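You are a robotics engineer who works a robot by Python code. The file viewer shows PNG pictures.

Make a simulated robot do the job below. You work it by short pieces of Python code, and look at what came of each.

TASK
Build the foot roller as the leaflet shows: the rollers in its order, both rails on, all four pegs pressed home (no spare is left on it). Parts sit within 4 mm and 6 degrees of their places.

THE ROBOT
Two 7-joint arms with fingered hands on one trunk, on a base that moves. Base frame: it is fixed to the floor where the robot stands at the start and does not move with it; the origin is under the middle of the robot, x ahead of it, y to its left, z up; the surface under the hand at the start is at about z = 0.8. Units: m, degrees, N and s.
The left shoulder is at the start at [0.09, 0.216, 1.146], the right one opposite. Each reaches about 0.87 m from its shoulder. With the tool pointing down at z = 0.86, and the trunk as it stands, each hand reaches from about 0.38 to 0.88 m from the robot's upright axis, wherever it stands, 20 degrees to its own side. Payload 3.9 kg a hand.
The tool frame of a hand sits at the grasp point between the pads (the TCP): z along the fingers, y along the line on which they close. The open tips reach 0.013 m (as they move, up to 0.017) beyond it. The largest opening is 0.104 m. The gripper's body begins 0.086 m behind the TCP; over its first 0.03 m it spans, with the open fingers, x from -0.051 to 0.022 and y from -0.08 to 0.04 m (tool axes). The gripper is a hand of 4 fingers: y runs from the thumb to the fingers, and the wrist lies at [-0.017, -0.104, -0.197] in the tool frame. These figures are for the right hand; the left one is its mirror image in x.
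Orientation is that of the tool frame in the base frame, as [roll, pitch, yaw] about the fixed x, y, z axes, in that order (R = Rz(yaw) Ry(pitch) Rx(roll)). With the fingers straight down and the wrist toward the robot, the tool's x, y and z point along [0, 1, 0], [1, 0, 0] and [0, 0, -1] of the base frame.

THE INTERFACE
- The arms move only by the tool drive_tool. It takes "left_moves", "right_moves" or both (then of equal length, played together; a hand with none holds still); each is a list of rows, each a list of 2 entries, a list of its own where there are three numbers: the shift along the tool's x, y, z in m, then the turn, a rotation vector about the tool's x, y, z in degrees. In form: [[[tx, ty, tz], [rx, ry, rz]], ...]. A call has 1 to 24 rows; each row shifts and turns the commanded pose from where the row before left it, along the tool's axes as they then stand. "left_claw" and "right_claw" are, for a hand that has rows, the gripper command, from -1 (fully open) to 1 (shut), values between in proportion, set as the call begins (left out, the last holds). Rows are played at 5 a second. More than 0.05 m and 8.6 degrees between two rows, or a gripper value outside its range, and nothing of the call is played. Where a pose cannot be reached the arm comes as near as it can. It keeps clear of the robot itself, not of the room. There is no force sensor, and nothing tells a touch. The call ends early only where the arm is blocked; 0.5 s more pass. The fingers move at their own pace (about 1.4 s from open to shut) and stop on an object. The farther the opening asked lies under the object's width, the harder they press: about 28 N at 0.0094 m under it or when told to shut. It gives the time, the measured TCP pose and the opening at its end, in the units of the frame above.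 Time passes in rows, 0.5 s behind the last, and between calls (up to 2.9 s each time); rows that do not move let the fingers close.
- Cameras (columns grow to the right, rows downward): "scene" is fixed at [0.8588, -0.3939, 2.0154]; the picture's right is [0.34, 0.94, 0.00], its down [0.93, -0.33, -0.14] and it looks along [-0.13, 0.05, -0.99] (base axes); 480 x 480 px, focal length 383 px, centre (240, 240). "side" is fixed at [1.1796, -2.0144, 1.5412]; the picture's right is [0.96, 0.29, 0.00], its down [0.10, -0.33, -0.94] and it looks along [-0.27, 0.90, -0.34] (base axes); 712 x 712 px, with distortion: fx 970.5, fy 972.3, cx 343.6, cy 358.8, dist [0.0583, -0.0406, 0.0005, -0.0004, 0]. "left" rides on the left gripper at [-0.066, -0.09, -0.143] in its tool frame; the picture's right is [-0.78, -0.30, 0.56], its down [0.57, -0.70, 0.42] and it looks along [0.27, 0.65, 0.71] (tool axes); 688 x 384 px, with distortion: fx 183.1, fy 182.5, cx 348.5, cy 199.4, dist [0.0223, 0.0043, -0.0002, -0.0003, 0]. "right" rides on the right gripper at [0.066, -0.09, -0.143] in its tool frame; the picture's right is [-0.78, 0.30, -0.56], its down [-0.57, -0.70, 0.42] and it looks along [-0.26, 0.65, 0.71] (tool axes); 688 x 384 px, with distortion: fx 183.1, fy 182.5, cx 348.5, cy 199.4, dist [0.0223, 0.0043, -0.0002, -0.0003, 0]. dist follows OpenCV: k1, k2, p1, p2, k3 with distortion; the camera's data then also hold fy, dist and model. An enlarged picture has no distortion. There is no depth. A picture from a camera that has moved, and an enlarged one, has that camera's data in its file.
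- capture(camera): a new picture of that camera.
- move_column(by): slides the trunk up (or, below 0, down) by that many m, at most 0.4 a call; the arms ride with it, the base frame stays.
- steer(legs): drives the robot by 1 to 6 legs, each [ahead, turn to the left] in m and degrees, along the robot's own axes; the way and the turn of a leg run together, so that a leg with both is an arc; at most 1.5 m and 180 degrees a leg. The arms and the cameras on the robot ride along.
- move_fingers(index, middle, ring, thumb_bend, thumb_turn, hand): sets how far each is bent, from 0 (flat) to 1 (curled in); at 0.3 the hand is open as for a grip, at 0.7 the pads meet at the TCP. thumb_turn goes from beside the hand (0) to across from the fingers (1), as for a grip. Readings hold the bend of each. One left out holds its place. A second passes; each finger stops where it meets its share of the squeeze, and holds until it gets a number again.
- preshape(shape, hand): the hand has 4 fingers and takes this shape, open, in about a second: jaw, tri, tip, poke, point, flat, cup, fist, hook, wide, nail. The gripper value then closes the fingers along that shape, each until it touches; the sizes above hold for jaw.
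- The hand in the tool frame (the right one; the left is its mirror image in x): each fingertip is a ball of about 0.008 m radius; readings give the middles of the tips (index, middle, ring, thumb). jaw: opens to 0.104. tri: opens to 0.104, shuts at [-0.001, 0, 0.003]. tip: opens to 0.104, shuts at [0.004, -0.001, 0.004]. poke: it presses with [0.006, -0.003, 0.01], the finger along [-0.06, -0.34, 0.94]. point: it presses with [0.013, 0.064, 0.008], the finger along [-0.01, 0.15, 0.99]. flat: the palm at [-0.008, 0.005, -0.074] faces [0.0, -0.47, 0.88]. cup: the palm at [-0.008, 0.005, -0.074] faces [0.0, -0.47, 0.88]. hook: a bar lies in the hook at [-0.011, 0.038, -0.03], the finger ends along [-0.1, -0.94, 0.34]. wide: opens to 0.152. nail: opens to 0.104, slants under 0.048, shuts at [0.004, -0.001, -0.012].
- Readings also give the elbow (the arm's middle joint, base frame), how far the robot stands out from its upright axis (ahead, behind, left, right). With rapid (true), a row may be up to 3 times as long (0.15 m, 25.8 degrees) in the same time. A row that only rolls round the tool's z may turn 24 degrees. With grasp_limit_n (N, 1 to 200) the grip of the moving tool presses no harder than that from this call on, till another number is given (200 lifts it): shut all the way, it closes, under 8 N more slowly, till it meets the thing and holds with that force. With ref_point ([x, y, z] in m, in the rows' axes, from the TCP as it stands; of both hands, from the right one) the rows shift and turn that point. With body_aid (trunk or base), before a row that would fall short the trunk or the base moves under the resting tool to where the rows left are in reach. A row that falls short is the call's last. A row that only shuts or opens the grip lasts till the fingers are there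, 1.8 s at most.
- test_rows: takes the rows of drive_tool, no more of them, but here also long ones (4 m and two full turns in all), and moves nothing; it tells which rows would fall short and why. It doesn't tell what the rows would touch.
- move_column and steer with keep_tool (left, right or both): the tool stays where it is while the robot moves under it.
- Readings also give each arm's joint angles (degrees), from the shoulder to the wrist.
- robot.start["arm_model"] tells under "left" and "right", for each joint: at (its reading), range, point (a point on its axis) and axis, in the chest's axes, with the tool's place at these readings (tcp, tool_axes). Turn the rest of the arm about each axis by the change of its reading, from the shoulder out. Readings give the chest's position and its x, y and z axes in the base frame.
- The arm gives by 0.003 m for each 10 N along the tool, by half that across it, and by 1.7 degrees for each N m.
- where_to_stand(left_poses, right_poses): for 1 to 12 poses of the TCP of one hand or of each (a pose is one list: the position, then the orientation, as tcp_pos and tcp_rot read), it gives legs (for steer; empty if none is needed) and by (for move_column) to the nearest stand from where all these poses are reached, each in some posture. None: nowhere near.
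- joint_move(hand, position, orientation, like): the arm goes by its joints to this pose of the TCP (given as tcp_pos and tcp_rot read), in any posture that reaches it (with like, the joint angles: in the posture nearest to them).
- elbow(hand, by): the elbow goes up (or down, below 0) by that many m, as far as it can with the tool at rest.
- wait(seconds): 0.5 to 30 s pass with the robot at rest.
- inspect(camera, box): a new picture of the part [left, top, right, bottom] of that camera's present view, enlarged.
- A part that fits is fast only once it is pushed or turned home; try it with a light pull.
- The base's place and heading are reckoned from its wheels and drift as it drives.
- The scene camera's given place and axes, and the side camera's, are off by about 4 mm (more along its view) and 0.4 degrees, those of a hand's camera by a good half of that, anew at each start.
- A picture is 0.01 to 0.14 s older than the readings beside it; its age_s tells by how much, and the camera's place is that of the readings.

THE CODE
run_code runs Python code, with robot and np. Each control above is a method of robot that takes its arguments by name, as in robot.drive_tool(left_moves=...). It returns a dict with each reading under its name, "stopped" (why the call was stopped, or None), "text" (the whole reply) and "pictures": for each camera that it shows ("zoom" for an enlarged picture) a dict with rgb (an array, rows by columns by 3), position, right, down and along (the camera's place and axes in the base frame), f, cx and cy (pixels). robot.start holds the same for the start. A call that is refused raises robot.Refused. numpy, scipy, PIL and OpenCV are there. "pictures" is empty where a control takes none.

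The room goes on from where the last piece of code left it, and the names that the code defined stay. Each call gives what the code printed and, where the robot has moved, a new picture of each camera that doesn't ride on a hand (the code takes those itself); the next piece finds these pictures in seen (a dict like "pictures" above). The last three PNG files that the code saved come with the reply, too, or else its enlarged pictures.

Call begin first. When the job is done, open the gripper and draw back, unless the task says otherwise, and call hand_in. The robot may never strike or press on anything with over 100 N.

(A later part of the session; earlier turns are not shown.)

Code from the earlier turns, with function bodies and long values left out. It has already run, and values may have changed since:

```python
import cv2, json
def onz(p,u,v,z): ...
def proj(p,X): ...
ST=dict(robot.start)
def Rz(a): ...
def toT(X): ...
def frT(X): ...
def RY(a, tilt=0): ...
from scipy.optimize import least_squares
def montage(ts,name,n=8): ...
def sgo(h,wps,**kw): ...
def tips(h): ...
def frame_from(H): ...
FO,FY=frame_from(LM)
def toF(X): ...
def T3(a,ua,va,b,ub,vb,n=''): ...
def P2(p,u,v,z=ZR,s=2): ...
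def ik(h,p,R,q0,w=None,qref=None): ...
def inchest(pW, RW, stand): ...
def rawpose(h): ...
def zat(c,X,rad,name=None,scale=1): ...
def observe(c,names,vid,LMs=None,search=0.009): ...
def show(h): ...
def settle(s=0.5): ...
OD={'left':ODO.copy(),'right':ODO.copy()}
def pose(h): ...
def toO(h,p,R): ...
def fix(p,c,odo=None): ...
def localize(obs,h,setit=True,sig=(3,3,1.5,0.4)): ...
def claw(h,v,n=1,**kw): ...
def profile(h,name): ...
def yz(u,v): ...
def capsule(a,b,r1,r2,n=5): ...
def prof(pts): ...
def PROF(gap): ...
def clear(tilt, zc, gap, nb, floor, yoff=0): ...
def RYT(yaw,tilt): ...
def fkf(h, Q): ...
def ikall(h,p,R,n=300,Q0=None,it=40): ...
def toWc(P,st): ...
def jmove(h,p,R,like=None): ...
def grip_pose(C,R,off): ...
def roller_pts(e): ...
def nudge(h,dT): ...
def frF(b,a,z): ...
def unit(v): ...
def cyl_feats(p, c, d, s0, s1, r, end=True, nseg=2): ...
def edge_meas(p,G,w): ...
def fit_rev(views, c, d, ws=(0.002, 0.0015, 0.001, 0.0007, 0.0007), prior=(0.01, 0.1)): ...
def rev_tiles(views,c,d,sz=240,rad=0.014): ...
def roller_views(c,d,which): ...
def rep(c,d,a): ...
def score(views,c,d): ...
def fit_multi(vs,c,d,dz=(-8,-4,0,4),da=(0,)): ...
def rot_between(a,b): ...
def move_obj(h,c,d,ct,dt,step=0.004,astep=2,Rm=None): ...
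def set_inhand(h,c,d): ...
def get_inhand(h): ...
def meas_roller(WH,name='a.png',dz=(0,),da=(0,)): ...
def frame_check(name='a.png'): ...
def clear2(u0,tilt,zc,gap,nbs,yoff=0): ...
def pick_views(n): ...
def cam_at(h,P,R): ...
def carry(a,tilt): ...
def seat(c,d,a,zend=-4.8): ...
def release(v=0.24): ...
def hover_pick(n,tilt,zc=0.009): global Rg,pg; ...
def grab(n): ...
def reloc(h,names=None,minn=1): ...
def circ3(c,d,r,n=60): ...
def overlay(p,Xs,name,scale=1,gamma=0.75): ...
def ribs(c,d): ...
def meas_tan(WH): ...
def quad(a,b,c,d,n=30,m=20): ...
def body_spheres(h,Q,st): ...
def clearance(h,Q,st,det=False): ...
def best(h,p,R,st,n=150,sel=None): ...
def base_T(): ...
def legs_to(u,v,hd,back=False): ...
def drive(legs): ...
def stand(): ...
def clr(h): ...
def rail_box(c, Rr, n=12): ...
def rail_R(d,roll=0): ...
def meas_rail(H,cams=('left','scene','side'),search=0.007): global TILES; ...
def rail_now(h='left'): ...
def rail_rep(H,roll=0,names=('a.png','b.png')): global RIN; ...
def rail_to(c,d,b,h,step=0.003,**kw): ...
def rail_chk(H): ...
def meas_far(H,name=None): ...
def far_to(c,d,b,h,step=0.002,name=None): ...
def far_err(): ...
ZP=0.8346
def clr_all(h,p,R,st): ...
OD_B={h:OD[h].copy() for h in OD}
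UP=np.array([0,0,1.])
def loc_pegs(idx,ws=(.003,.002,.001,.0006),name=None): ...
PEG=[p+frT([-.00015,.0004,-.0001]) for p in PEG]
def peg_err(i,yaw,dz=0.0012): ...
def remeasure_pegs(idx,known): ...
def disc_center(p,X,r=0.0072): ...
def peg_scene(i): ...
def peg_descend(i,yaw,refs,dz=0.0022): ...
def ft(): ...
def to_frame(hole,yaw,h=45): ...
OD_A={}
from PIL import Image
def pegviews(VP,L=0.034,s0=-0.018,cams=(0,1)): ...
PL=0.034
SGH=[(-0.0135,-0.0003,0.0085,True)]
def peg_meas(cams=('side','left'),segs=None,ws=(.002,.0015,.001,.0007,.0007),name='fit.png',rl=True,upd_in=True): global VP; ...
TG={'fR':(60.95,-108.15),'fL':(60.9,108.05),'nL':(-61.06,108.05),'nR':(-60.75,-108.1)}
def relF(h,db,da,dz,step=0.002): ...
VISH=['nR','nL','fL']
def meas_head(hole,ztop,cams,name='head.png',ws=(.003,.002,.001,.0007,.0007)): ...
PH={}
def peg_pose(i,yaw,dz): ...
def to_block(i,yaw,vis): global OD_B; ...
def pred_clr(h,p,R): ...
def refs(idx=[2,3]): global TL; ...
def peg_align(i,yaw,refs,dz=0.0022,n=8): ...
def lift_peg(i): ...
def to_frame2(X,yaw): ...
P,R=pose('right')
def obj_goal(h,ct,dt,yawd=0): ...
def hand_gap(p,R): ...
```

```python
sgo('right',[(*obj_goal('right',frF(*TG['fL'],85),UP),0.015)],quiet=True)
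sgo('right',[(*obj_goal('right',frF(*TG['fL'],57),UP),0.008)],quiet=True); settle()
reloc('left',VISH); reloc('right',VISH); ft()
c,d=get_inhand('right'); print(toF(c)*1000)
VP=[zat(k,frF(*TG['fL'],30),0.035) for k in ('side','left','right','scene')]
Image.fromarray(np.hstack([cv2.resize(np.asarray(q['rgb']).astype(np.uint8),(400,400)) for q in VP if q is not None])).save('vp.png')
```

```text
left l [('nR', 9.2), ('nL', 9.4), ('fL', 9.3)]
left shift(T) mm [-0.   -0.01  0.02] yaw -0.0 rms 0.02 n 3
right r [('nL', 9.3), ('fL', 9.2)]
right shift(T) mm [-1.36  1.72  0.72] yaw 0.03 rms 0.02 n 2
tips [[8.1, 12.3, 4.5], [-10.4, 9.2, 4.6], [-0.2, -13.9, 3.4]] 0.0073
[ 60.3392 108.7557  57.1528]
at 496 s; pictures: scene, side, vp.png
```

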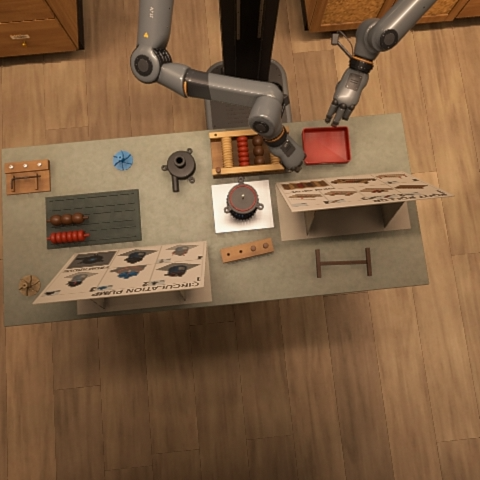

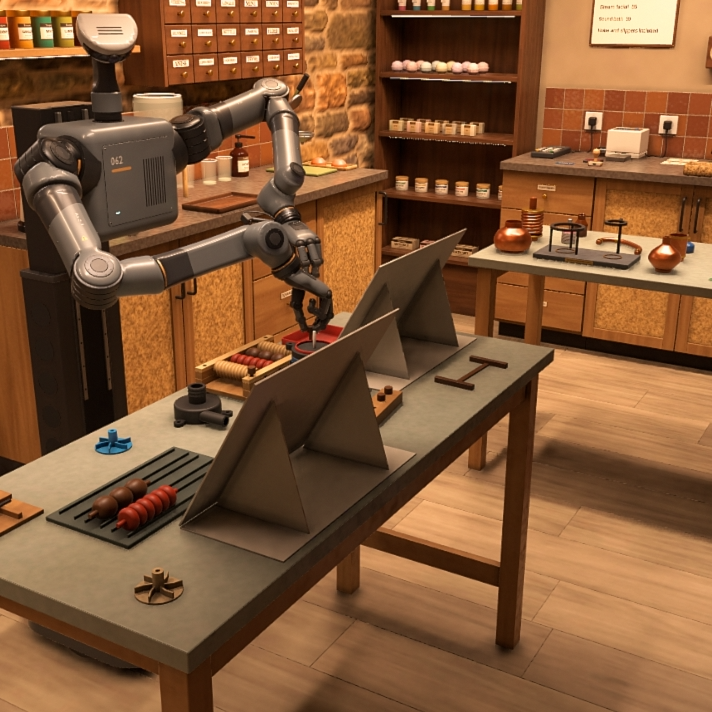

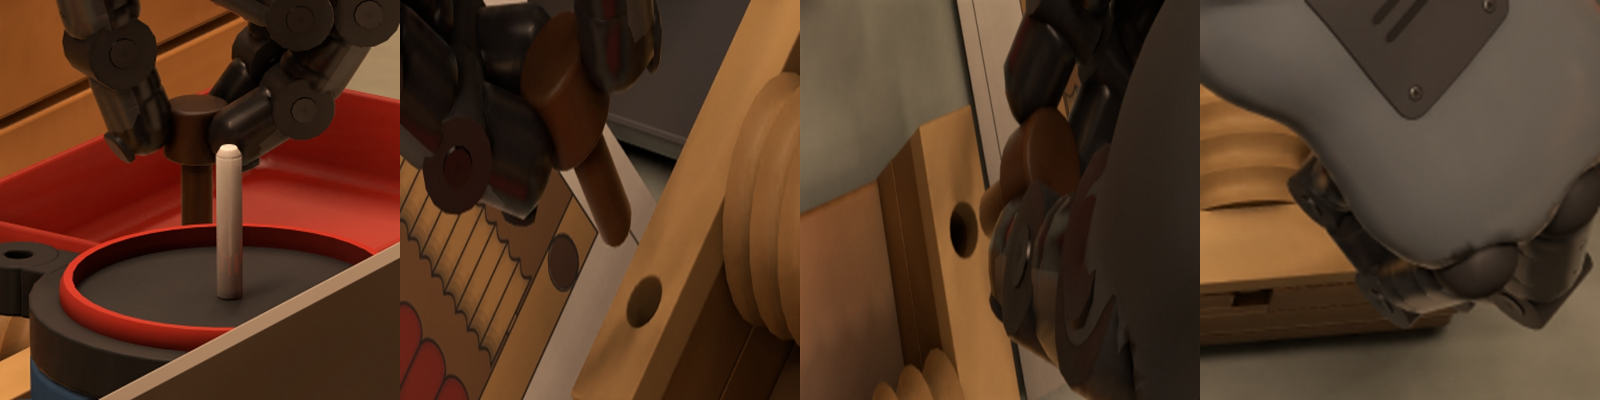

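```python
c,d=peg_meas(segs={'side':[(-0.016,-0.028,.004,False)]+SGH},rl=False,upd_in=False,name='fit0.png')
c0,d0=get_inhand('right'); print('inhand pred',(toF(c0)*1000).round(2),(toF(c0-PL*d0)*1000).round(2))
```

```text
top [ 62.26 106.44  56.26] tip [ 61.28 107.16  22.28] tilt [ 1.65 -1.2 ] err 0.105
inhand pred [ 60.34 108.76  57.15] [ 60.42 108.84  23.15]
at 496 s; pictures: fit0.png
```

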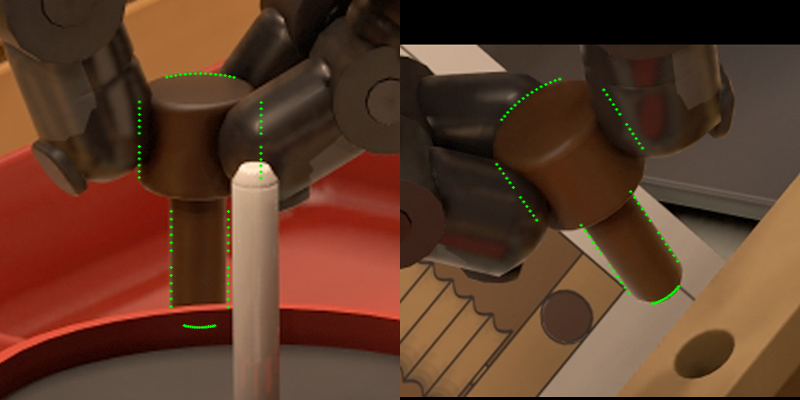

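```python
def fit_m(views,c,d,ws=(.002,.0015,.001,.0007,.0007),prior=(0.01,0.02)):
    # views: (pic,[(seg,mask)])
    c=np.array(c,float); d=unit(d); c0,d0=c.copy(),d.copy()
    F=lambda p,sg,c,d:sum([[g for k,g in enumerate(cyl_feats(p,c,d,*s)) if k in m] for s,m in sg],[])
    for w in ws:
        M=[edge_meas(p,F(p,sg,c,d),w) for p,sg in views]
        e1=unit(np.cross(d,[0.3,0.5,0.81])); e2=np.cross(d,e1)
        def mk(x): return c+x[:3]/1000,unit(d+(e1*x[3]+e2*x[4])/60)
        def res(x):
            cc,dd=mk(x); r=[]
            for (p,sg),m in zip(views,M):
                for g,mi in zip(F(p,sg,cc,dd),m):
                    if mi is not None: r.append((proj(p,g[0]).mean(0)-mi[0])@mi[1]/mi[2]*min(1,mi[3]/1.0))
            return np.array(r+list((cc-c0)/prior[0]*0.2)+list((dd-d0)/prior[1]*0.2))
        s=least_squares(res,np.zeros(5),loss='cauchy',f_scale=0.3); c,d=mk(s.x)
    dd=Rz(FY).T@d
    print('top',(toF(c)*1000).round(2),'tip',(toF(c-PL*d)*1000).round(2),'tilt',np.degrees(dd[:2]).round(2),'res',s.fun[:-6].round(2))
    return c,d
def tiles_m(views,c,d,sz=400,rad=0.026):
    ts=[]
    for p,sg in views:
        cen=c-d*.017; uv=proj(p,cen)[0]; rp=rad*p['f']/((cen-p['position'])@p['along']); s=sz/2/rp
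        t=cv2.warpAffine(np.asarray(p['rgb']).astype(np.uint8),np.array([[s,0,sz/2-s*(uv[0]-.5)-.5],[0,s,sz/2-s*(uv[1]-.5)-.5]]),(sz,sz),flags=cv2.INTER_CUBIC)
        t=np.ascontiguousarray((255*(t/255.)**0.65).astype(np.uint8))
        for sgm,m in sg:
            for k,(X,N,kd) in enumerate(cyl_feats(p,c,d,*sgm)):
                Q=((proj(p,X)-uv)*s+sz/2-.5)
                for q in Q: cv2.circle(t,(int(q[0]*16),int(q[1]*16)),14,(0,255,0) if k in m else (80,80,255),-1,cv2.LINE_AA,4)
                cv2.putText(t,str(k),(int(Q[2,0])+4,int(Q[2,1])-4),0,.35,(255,255,255),1)
        ts.append(t)
    return ts
SH=(-0.0155,-0.0315,0.004,False); TIP=(-0.032,-0.034,0.0027,True); HD=(-0.0135,-0.0003,0.0085,True)
VP=[zat(k,c0-d0*.018,0.032) for k in ('side','left','right')]
V=[(VP[0],[(SH,[]),(HD,[4,5,6])]),(VP[1],[(SH,[0,1,2,3]),(TIP,[4,5,6]),(HD,[4,5,6])]),(VP[2],[(SH,[]),(TIP,[]),(HD,[4,5,6])])]
c,d=fit_m(V,c0,d0,ws=(.003,.002,.001,.0007))
montage(tiles_m(V,c,d,500),'fit.png',3)
```

```text
top [ 61.42 107.16  56.14] tip [ 60.32 107.26  22.16] tilt [ 1.85 -0.17] res [-0.04  0.02  0.1   0.08  0.09  0.1   0.16 -0.09 -0.13 -0.17 -0.21 -0.33 -0.24 -0.13  0.04  0.24]
at 496 s; pictures: fit.png
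```

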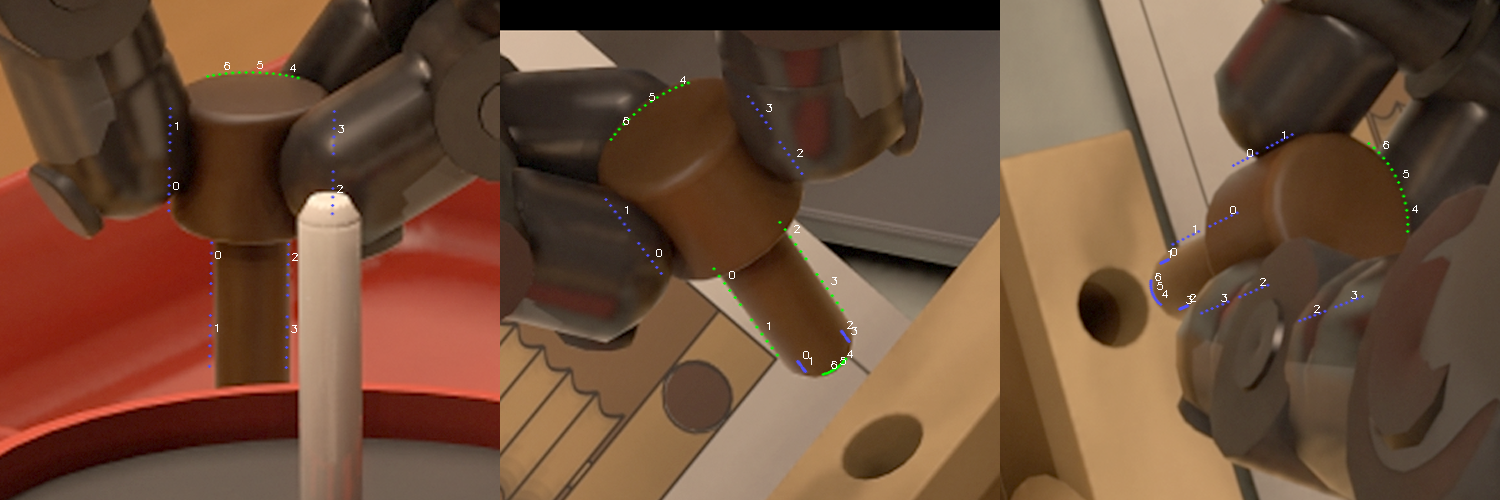

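```python
SHs=(-0.0155,-0.029,0.004,False); SHr=(-0.026,-0.032,0.004,False)
V=[(VP[0],[(SHs,[0,1,2,3]),(HD,[4,5,6])]),(VP[1],[(SH,[0,1,2,3]),(TIP,[4,5,6]),(HD,[4,5,6])]),(VP[2],[(SHr,[0,1]),((-0.0135,-0.009,0.0085,False),[0,1]),(HD,[4,5,6])])]
c,d=fit_m(V,c,d,ws=(.001,.0008,.0007,.0005),prior=(.01,.05))
montage(tiles_m(V,c,d,500),'fit.png',3)
```

```text
top [ 61.72 106.22  56.05] tip [ 60.61 107.49  22.09] tilt [ 1.87 -2.13] res [ 0.04  0.4  -0.15 -0.02 -0.16 -0.1  -0.1  -0.01  0.19  0.18  0.04 -0.19 -0.19 -0.15  0.06 -0.15 -0.13  0.43  0.43  0.06  0.01  0.15  0.06  0.01]
at 496 s; pictures: fit.png
```

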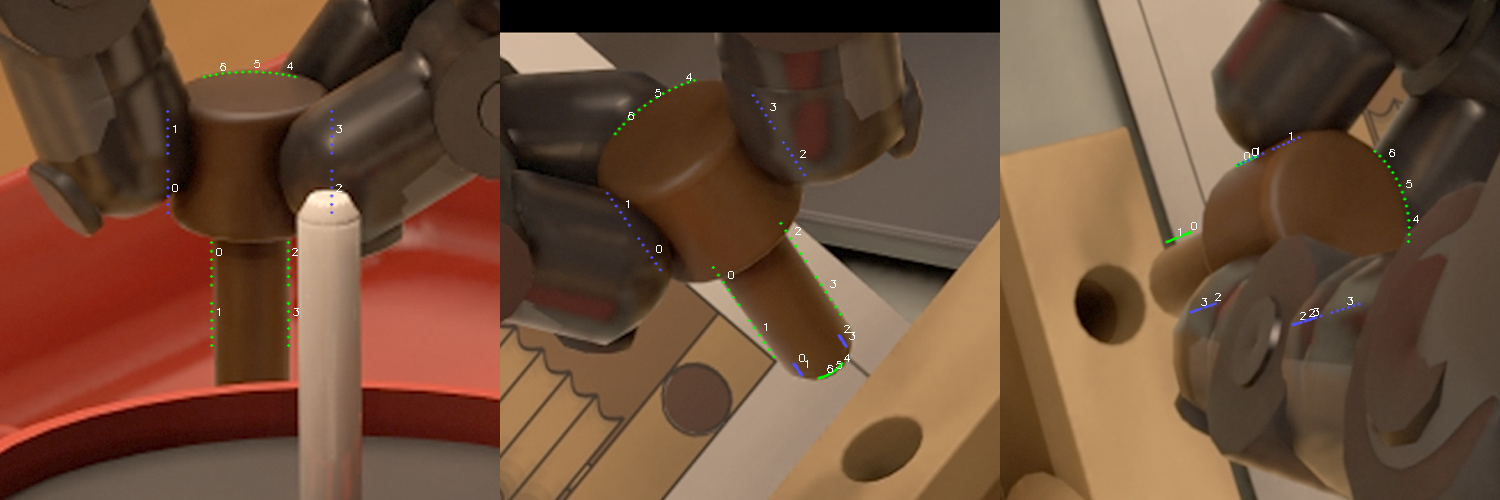

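```python
dm=unit(UP+0.7*(d-UP)); tip=c-PL*d; c=tip+PL*dm
set_inhand('right',c,dm)
move_obj('right',c,dm,frF(*TG['fL'],11.5+34),UP,step=0.003,astep=1)
reloc('left',VISH); reloc('right',VISH)
c0,d0=get_inhand('right')
VP=[zat(k,c0-d0*.018,0.032) for k in ('side','left','right')]
V=[(VP[0],[(HD,[4,5,6])]),(VP[1],[(SH,[0,1,2,3]),(TIP,[4,5,6]),(HD,[4,5,6])]),(VP[2],[(SHr,[0,1]),((-0.0135,-0.009,0.0085,False),[0,1]),(HD,[4,5,6])])]
print((toF(c0)*1000).round(2))
c,d=fit_m(V,c0,d0,ws=(.002,.001,.0007,.0005),prior=(.01,.02))
montage(tiles_m(V,c,d,500),'fit.png',3)
```

```text
left l [('nR', 9.2), ('nL', 9.4)]
left shift(T) mm [-0.01  0.    0.04] yaw 0.0 rms 0.0 n 2
right r [('nL', 9.5)]
right shift(T) mm [ 0.65 -0.38 -0.07] yaw 0.0 rms 0.01 n 1
[ 60.77 106.85  46.25]
top [ 62.19 108.85  45.87] tip [ 60.09 108.78  11.94] tilt [3.54 0.11] res [-0.15 -0.17 -0.14  0.04 -0.02  0.17  0.31 -0.27  0.03 -0.05  0.35  0.17  0.24  0.41  0.37  0.16  0.08 -0.06 -0.05 -0.17]
at 498 s; pictures: scene, side, fit.png
```

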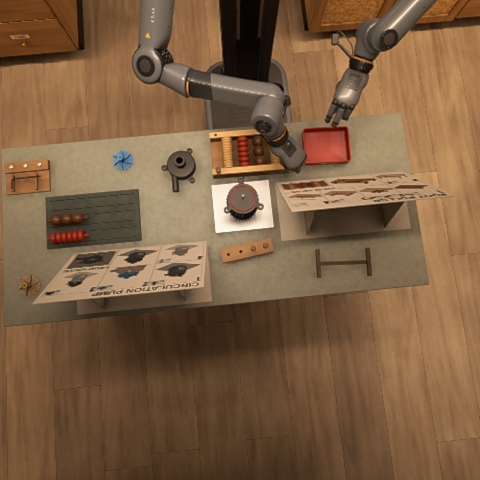

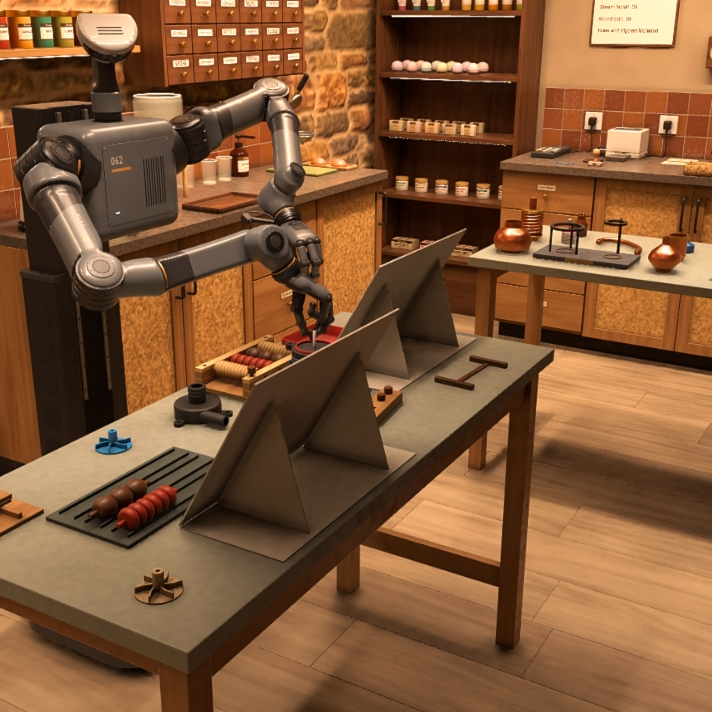

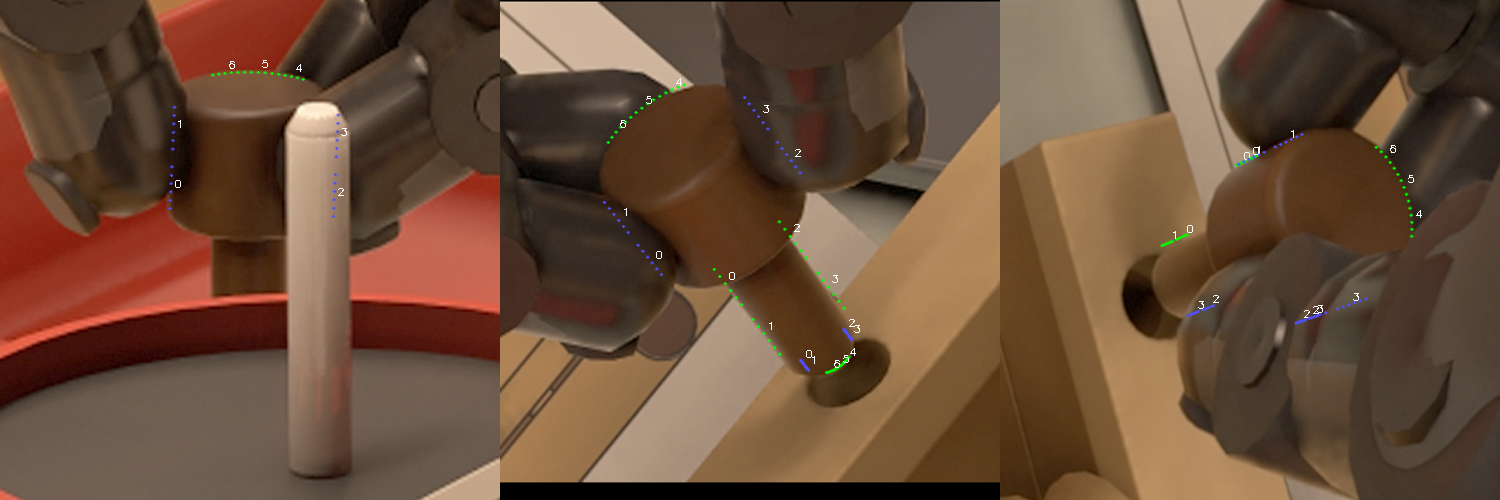

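```python
V=[(VP[0],[(HD,[4,5,6]),((-0.0155,-0.0195,.004,False),[0,1]),((-0.0133,-0.011,.0085,False),[0,1])]),(VP[1],[((-0.019,-0.0315,.004,False),[0,1,2,3]),(TIP,[4,5,6]),(HD,[5,6]),((-0.0135,-0.0105,.0085,False),[2,3])])]
c,d=fit_m(V,frF(60.8,108,45.9),UP,ws=(.0015,.001,.0007,.0005),prior=(.01,.03))
montage(tiles_m(V+[(VP[2],[(SHr,[]),(HD,[]),(TIP,[])])],c,d,500),'fit.png',3)
```

```text
top [ 61.52 110.48  45.89] tip [ 60.05 108.67  11.97] tilt [2.47 3.05] res [ 0.04 -0.04  0.04 -0.07  0.1  -0.05 -0.03  0.3   0.1  -0.1   0.39 -0.26  0.08  0.03 -0.15  0.05  0.1   0.28]
at 498 s; pictures: fit.png
```

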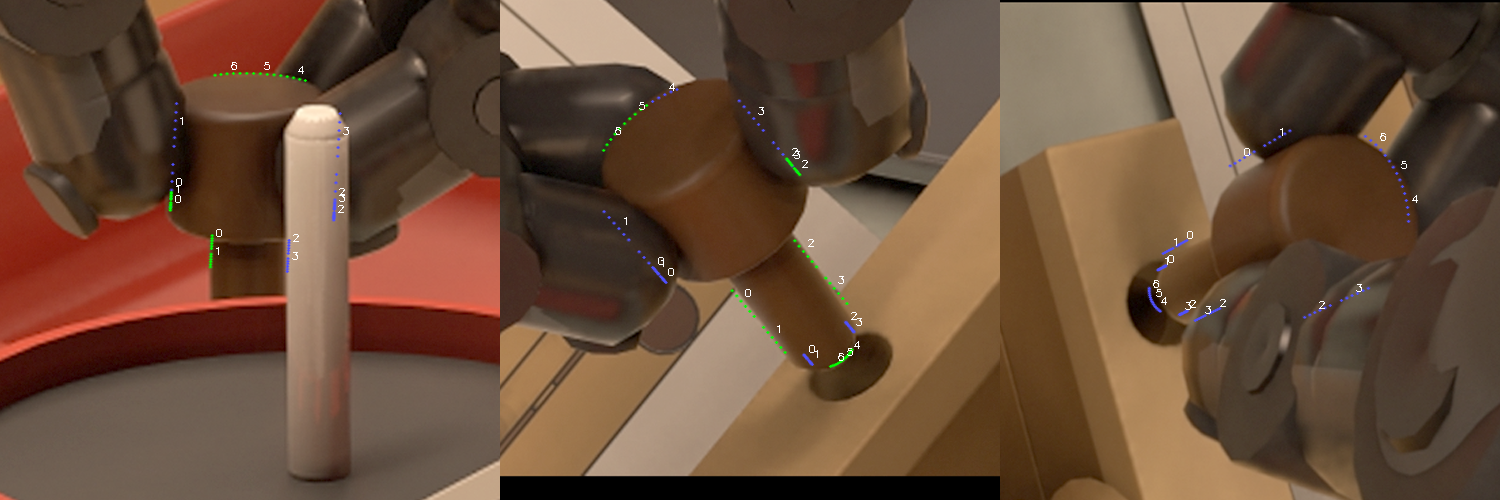

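```python
def look(hole,z=20,cams=('side','left','right'),name='vp.png',rad=0.028):
    ps=[zat(k,frF(*TG[hole],z),rad) for k in cams]; ims=[]
    for q in ps:
        if q is None: continue
        a=np.asarray(q['rgb']).astype(np.uint8); uv=proj(q,frF(*TG[hole],z))[0]; rp=rad*q['f']/((frF(*TG[hole],z)-q['position'])@q['along']); s=250/rp
        t=cv2.warpAffine(a,np.array([[s,0,250-s*(uv[0]-.5)-.5],[0,s,250-s*(uv[1]-.5)-.5]]),(500,500),flags=cv2.INTER_CUBIC)
        t=np.ascontiguousarray((255*(t/255.)**0.7).astype(np.uint8))
        for pt in (proj(q,circ3(frF(*TG[hole],8),UP,0.0047,24))-uv)*s+250-.5: cv2.circle(t,(int(pt[0]*16),int(pt[1]*16)),12,(0,255,0),-1,cv2.LINE_AA,4)
        ims.append(t)
    Image.fromarray(np.hstack(ims)).save(name); return ps
relF('right',0.6,-0.6,-8,step=0.0015); ft()
reloc('left',['nR','nL']); VP=look('fL')
```

```text
tips [[8.1, 12.3, 4.5], [-10.4, 9.2, 4.6], [-0.2, -13.9, 3.4]] 0.0073
left l [('nR', 9.2), ('nL', 9.4)]
left shift(T) mm [-0.06 -0.01 -0.01] yaw 0.0 rms 0.0 n 2
at 500 s; pictures: scene, side, vp.png
```

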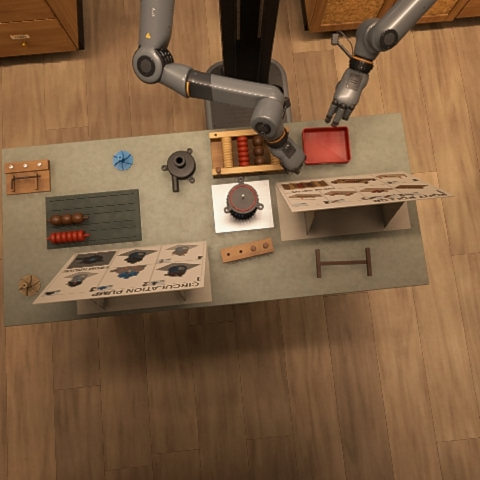

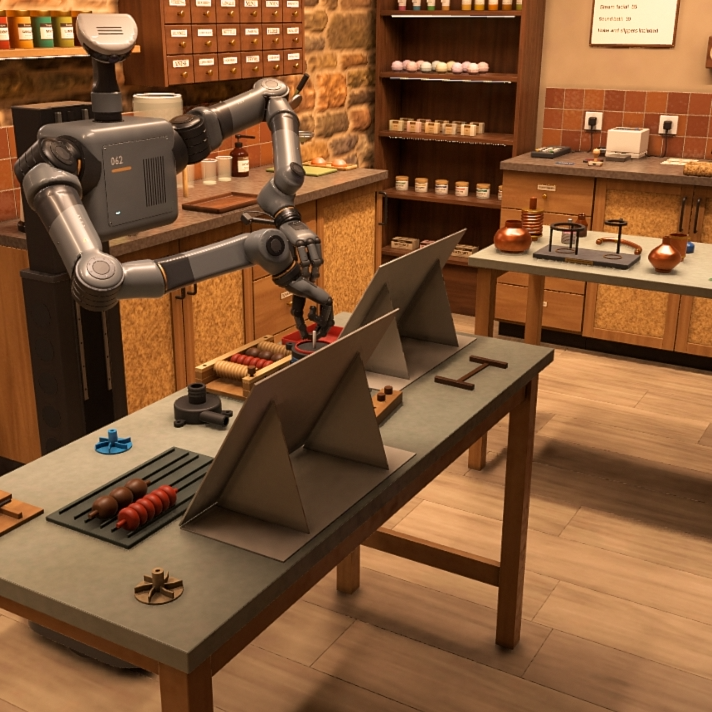

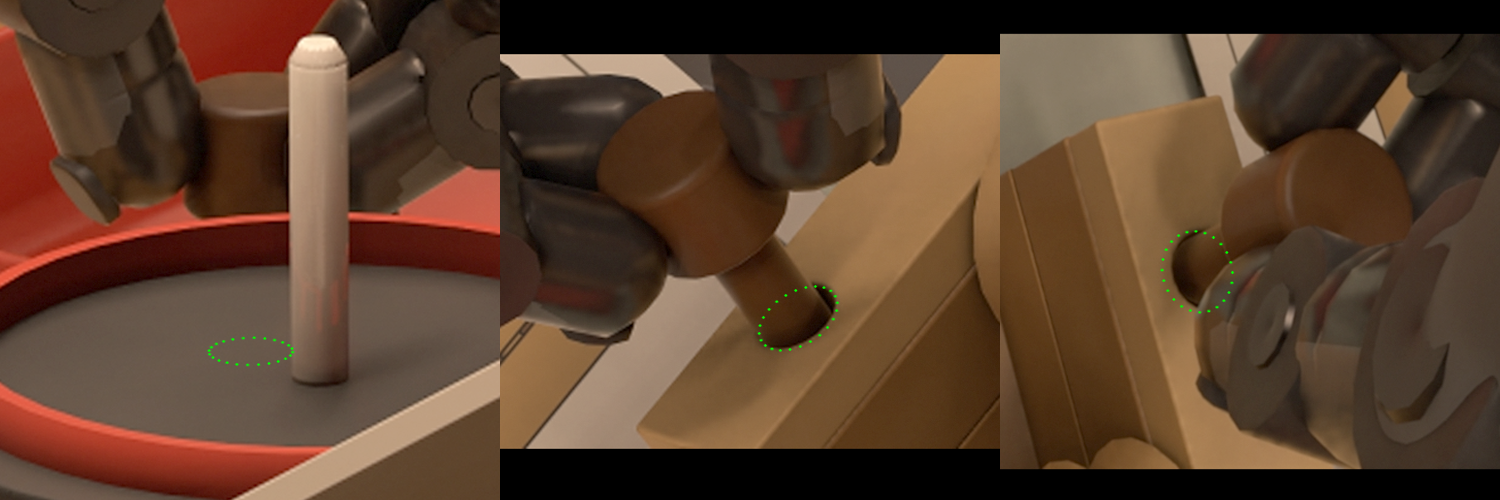

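```python
def head_z(hole,z0,cams=('side','left'),name='fit.png',rl=True):
    if rl and 'left' in cams: reloc('left',VISH)
    c0=frF(*TG[hole],z0); ps=[zat(k,c0-[0,0,.012],0.03) for k in cams]
    V=[(p,[(HD,[4,5,6])]+([((-0.0155,-min(0.0315,(z0-10)/1000),.004,False),[0,1,2,3])] if (k!='side' or hole!='fL') and z0>28 else [])) for p,k in zip(ps,cams)]
    c,d=fit_m(V,c0,UP,ws=(.003,.002,.001,.0006),prior=(.01,.01)); montage(tiles_m(V,c,d,400),name,len(V)); return toF(c)*1000
VISH=['nR','nL']
z=head_z('fL',38,name='f1.png')
relF('right',0,-0.5,-(z[2]-32.5),step=0.0012); ft()
z=head_z('fL',32.5,name='f2.png')
```

```text
left l [('nR', 9.2), ('nL', 9.4)]
left shift(T) mm [ 0. -0. -0.] yaw 0.0 rms 0.0 n 2
top [ 61.5  108.63  38.52] tip [ 61.54 108.68   4.52] tilt [-0.06 -0.08] res [ 0.01 -0.05  0.03  0.12 -0.06 -0.04  0.14  0.22  0.15  0.2 ]
tips [[8.1, 12.3, 4.5], [-10.4, 9.2, 4.6], [-1.5, -13.9, 3.2]] 0.008
left l [('nR', 9.2), ('nL', 9.4)]
left shift(T) mm [ 0.02 -0.01 -0.07] yaw -0.02 rms 0.0 n 2
top [ 61.38 108.1   35.4 ] tip [ 61.39 108.11   1.4 ] tilt [-0.02 -0.02] res [-0.   -0.03  0.03  0.03 -0.04  0.01 -0.32  0.23 -0.39  0.21]
at 502 s; pictures: scene, side, f1.png, f2.png
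```

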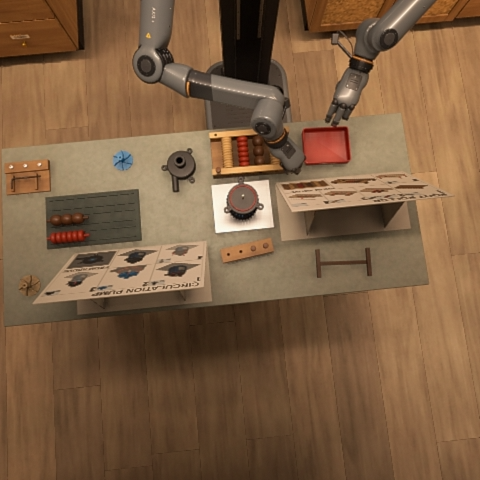

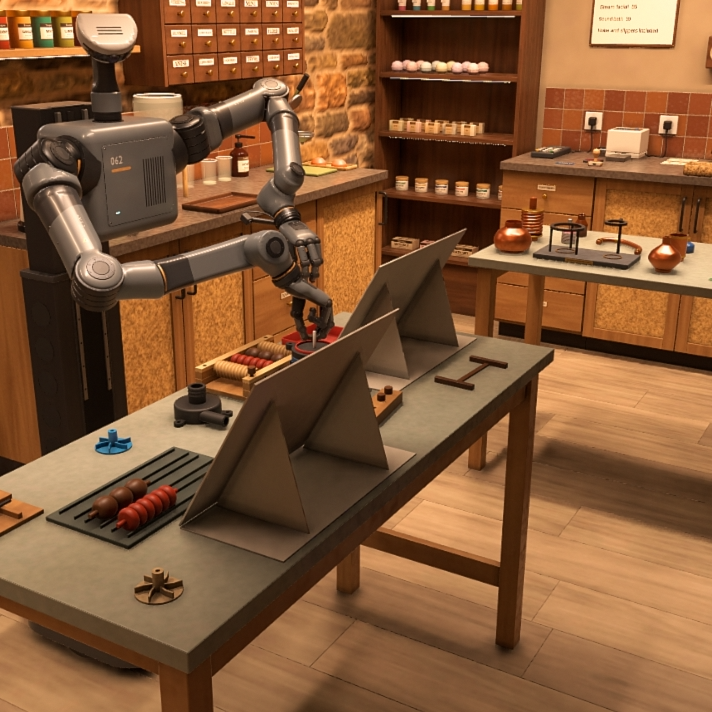

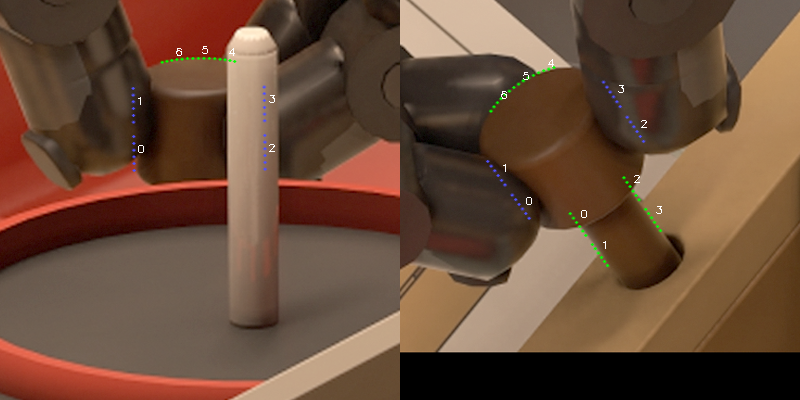

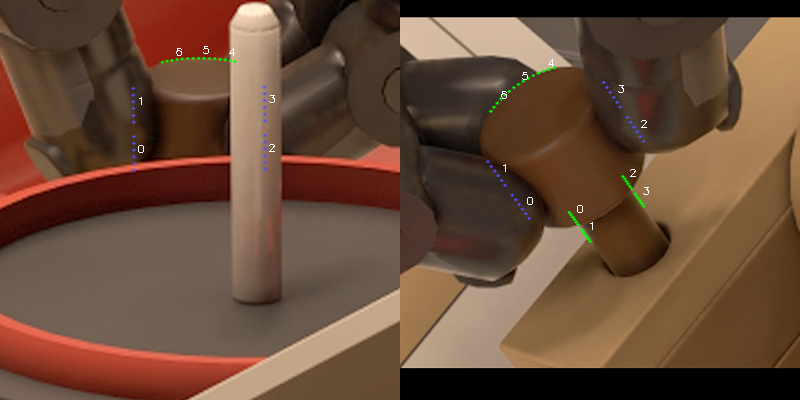

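```python
print(toF(pose('right')[0])*1000); c_,d_=get_inhand('right'); print(toF(c_)*1000); show('right')
VP=look('fL',z=14,cams=('left','right','scene'),rad=0.022)
```

```text
[ 60.3746 108.0822  35.0774]
[ 61.4264 107.113   32.6567]
right t 501.8 T [0.545  0.0287 0.8766] rpy [-177.1    1.1  135.1] gap 0.008 q [41.2, 27.1, -57.6, 101.1, 34.2, -65.7, 25.6] elT [ 0.29 -0.33  1.04]
at 502 s; pictures: vp.png
```

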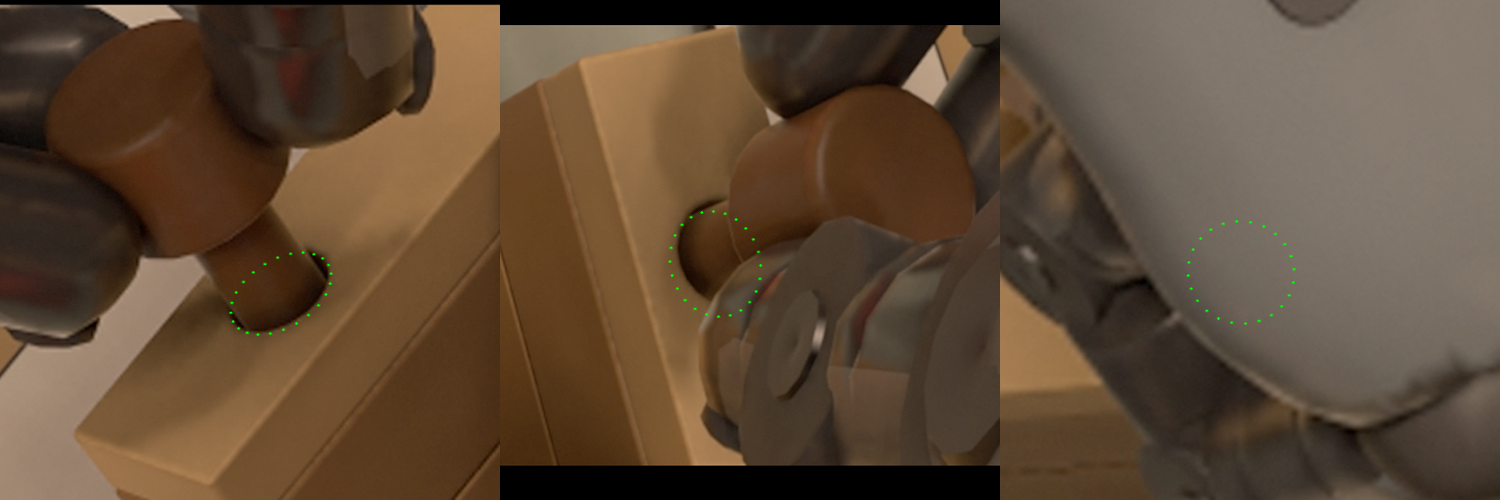

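```python
relF('right',0,0,-5,step=0.001); ft(); print(toF(pose('right')[0])*1000)
z=head_z('fL',30.5,name='f2.png'); VP=look('fL',z=14,cams=('left','right'),rad=0.022)
```

```text
tips [[8.1, 12.3, 4.5], [-10.4, 9.2, 4.6], [-0.2, -14.6, 3.1]] 0.0082
[ 60.7918 107.6748  31.8774]
left l [('nR', 9.2), ('nL', 9.4)]
left shift(T) mm [-0.02  0.01  0.07] yaw 0.02 rms 0.0 n 2
top [ 61.33 108.19  30.84] tip [ 61.33 108.17  -3.16] tilt [-0.01  0.03] res [-0.05  0.06 -0.01 -0.01 -0.05  0.07  0.01  0.08 -0.04  0.11]
at 504 s; pictures: scene, side, f2.png, vp.png
```

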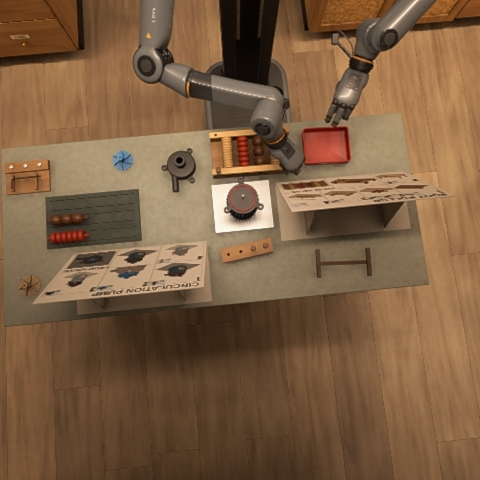

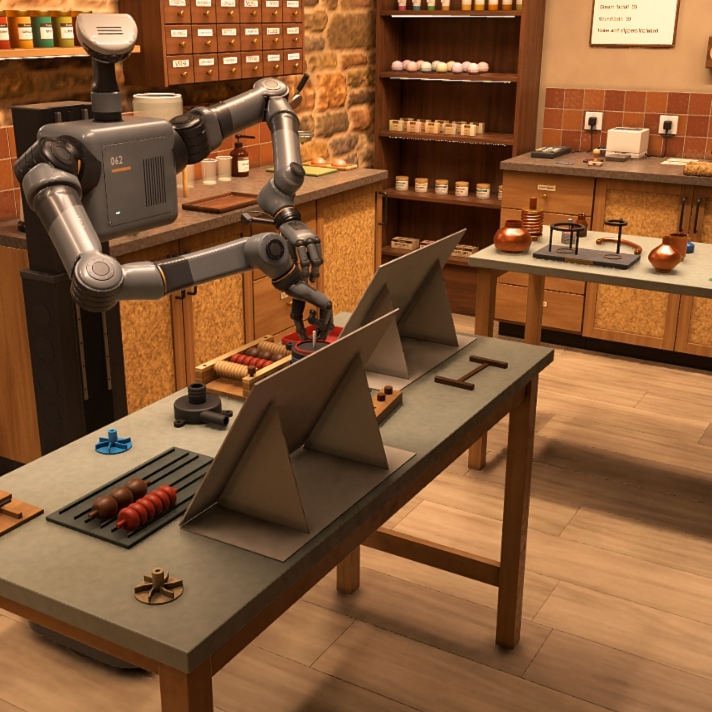

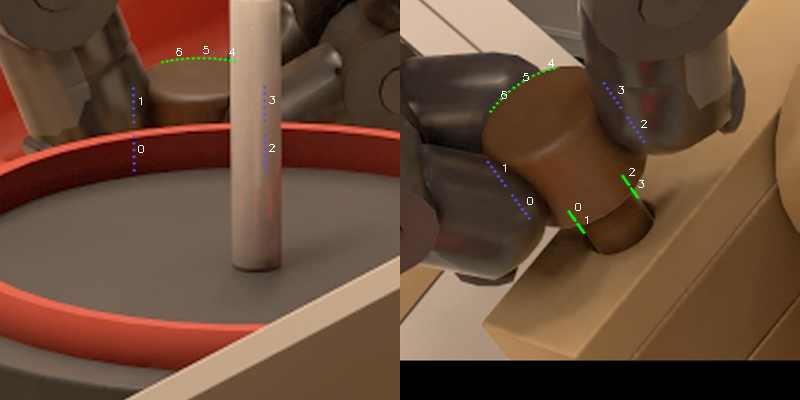

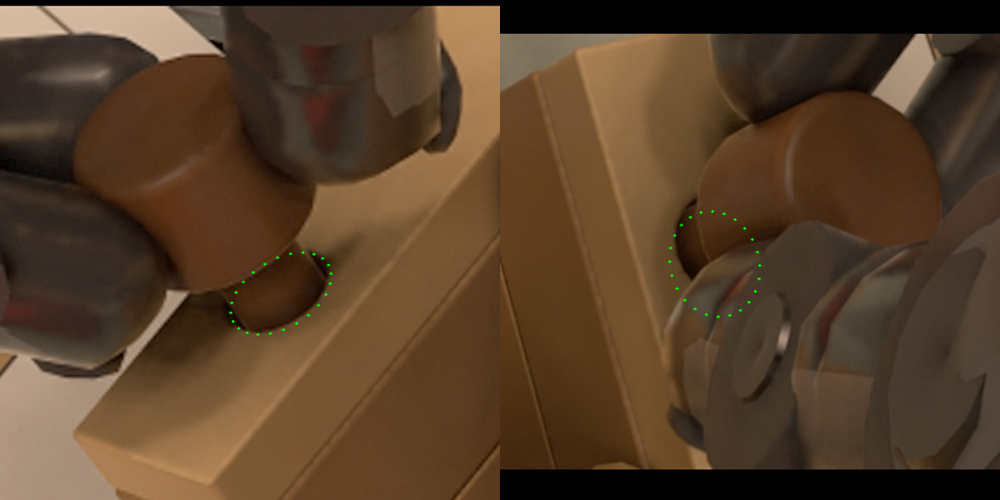

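```python
relF('right',0,0,-3,step=0.001); ft()
z=head_z('fL',28.8,name='f2.png')
claw('right',0.5); settle()
P,R=pose('right')
sgo('right',[(P+[0,0,.03],None,0.008),(P+[0,0,.08],None,0.02)],quiet=True); settle()
reloc('left',VISH); reloc('right',VISH)
PH['fL']=meas_head('fL',28.8,('left','right')); PH['fR']=meas_head('fR',28.8,('side','left'),name='head2.png')
```

```text
tips [[8.1, 12.3, 4.5], [-11.5, 8.0, 2.6], [-0.2, -14.6, 3.1]] 0.0082
left l [('nR', 9.3), ('nL', 9.4)]
left shift(T) mm [ 0.76  0.38 -2.87] yaw -0.08 rms 0.04 n 2
top [ 60.42 107.56  29.26] tip [ 60.54 107.71  -4.74] tilt [-0.2  -0.24] res [-0.13  0.02  0.1   0.28 -0.03 -0.15  0.05 -0.35 -0.17  0.02]
right claw 0.5 gap 0.0259 tips [[9.3, 21.0, 3.8], [-11.1, 20.9, 3.8], [-29.9, -6.7, -56.8], [0.1, -21.5, 3.3]] [0.6, 0.6, 0.96, 0.6, 1.0] 
left l [('nR', 9.3), ('nL', 9.4)]
left shift(T) mm [ 1.27 -0.52  1.19] yaw -0.06 rms 0.01 n 2
right r [('nL', 9.4)]
right shift(T) mm [ 0.29 -0.84 -0.06] yaw -0.0 rms 0.01 n 1
fL head top [ 61.72 107.61  28.37] tilt [ 0.66 -0.21] err 0.097
fR head top [  60.7  -108.01   28.82] tilt [-0.02 -0.05] err 0.081
at 509 s; pictures: scene, side, f2.png, head.png, head2.png
```

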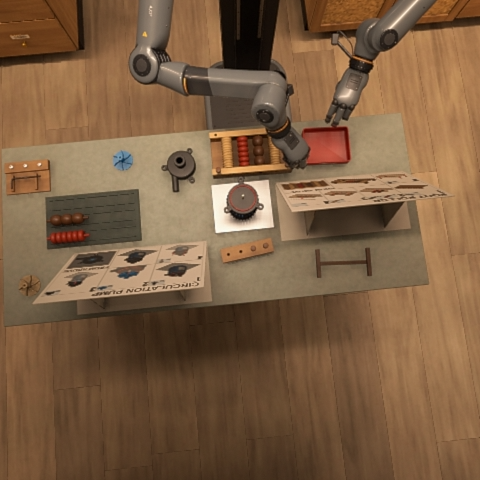

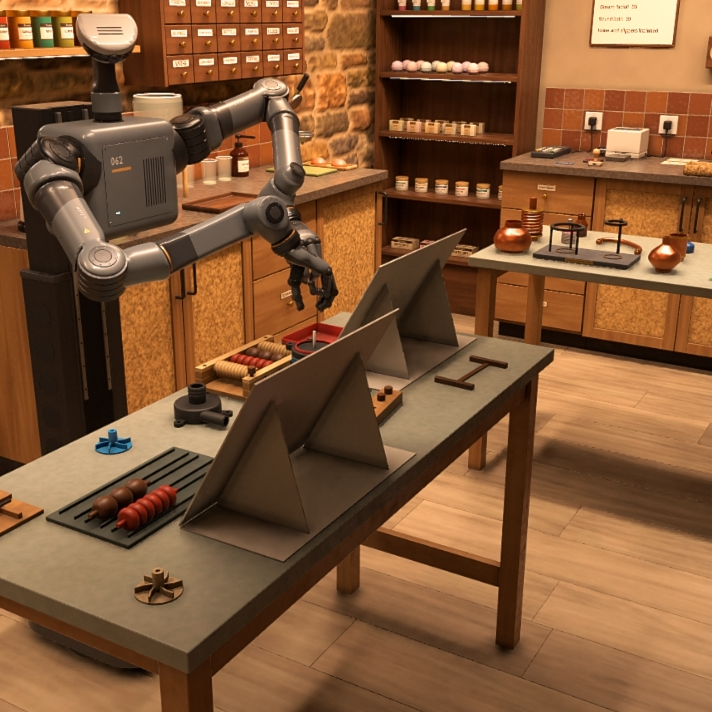

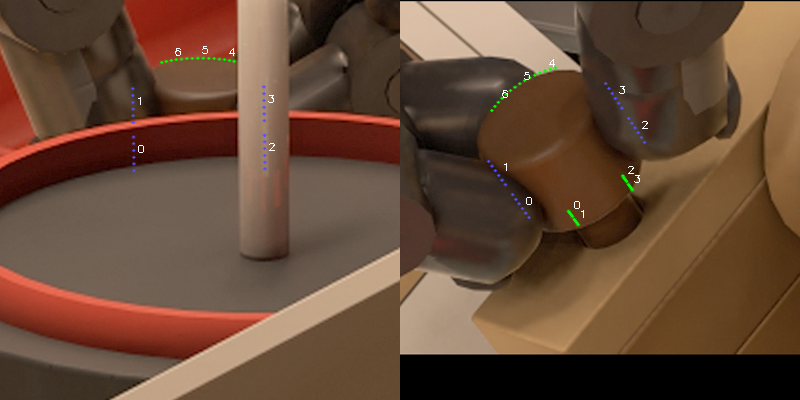

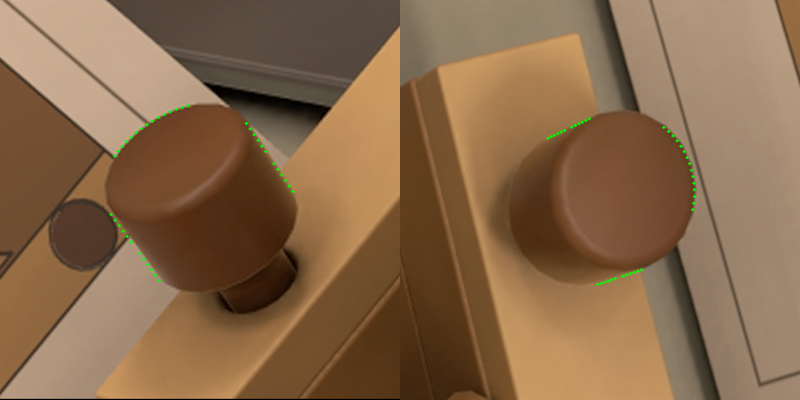

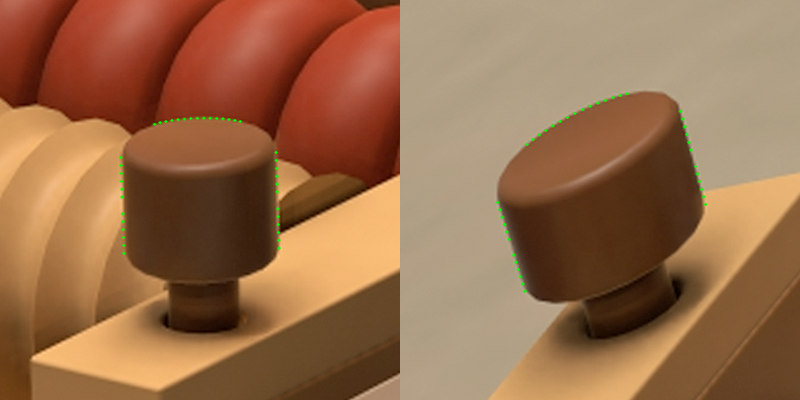

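```python
remeasure_pegs([2,3],None)
ZB=ZP-0.014
BL={f'h{i}':np.array([*(PEG[2]+(PEG[2]-PEG[3])*(2-i))[:2],ZB]) for i in (0,1)}
def meas_block(names):
    for ob in observe('scene',names,'sc',BL,search=0.006):
        p=fix(ob['p'],'scene'); X=onz(p,*ob['uv'],ZB); print(ob['lm'],(toT(X-BL[ob['lm']])*1000).round(2)); BL[ob['lm']]=X
meas_block(['h0','h1'])
print(ZP,[toT(x).round(4) for x in list(BL.values())+PEG[2:]])
tl=to_block(2,20,[2,3]); montage(tl,'pegs.png',2)
for yaw in (10,20,30,45): print(yaw,pred_clr('right',*peg_pose(2,yaw,.002)))
```

```text
[array([0.62, 0.33, 0.  ]), array([0.54, 0.27, 0.  ])] [np.float64(39.77)]
scene sc [('h0', 10.3), ('h1', 10.2)]
h0 [ 0.35 -0.22  0.  ]
h1 [0.27 0.03 0.  ]
0.8346 [array([ 0.8051, -0.1806,  0.8206]), array([ 0.7997, -0.1409,  0.8206]), array([ 0.7942, -0.1015,  0.8345]), array([ 0.7889, -0.0621,  0.8345])]
  clearance {'upper': 477, 'fore': 313, 'wrist': 244, 'palm': 182, 'cam': 279, 'thumb': 196, 'fing': 135}
[array([ 0.  , -0.01,  0.  ]), array([-0.01,  0.01,  0.  ])] [np.float64(39.79)]
right claw 0.53 gap 0.0248 tips [[9.0, 20.3, 3.7], [-11.4, 19.7, 3.7], [-30.1, -7.1, -54.2], [-0.3, -21.0, 2.3]] [0.61, 0.6, 0.95, 0.61, 1.0] 
[0.14, 0] [ 0.141 -0.027 -0.12 ] None
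(np.float64(0.1412138954714497), np.float64(-0.027404274866064556), np.float64(-0.12032481687973551))
peg loc shift [0.8  0.89 1.18] med 0.1
right t 519.4 T [ 0.7959 -0.1007  0.9048] rpy [-179.8    0.   110. ] gap 0.0246 q [40.8, 32.6, -45.7, 92.0, 32.1, -65.2, 34.0] elT [ 0.43 -0.36  1.06] 
  clearance {'upper': 256, 'fore': 101, 'wrist': 90, 'palm': 85, 'cam': 43, 'thumb': 66, 'fing': 127}
10 (array([ 36.,  27., -48.,  85.,  19., -62.,  45.]), {'upper': 237, 'fore': 45, 'wrist': 32, 'palm': 32, 'cam': 17, 'thumb': 41, 'fing': 116})
20 (array([ 38.,  30., -50.,  86.,  28., -57.,  35.]), {'upper': 250, 'fore': 55, 'wrist': 35, 'palm': 36, 'cam': 35, 'thumb': 42, 'fing': 114})
30 (array([ 39.,  33., -50.,  85.,  37., -53.,  22.]), {'upper': 257, 'fore': 66, 'wrist': 41, 'palm': 40, 'cam': 31, 'thumb': 45, 'fing': 111})
45 (array([ 38.,  30., -43.,  82.,  50., -55.,  -4.]), {'upper': 246, 'fore': 78, 'wrist': 52, 'palm': 48, 'cam': 22, 'thumb': 52, 'fing': 106})
at 519 s; pictures: scene, side, pegs.png
```

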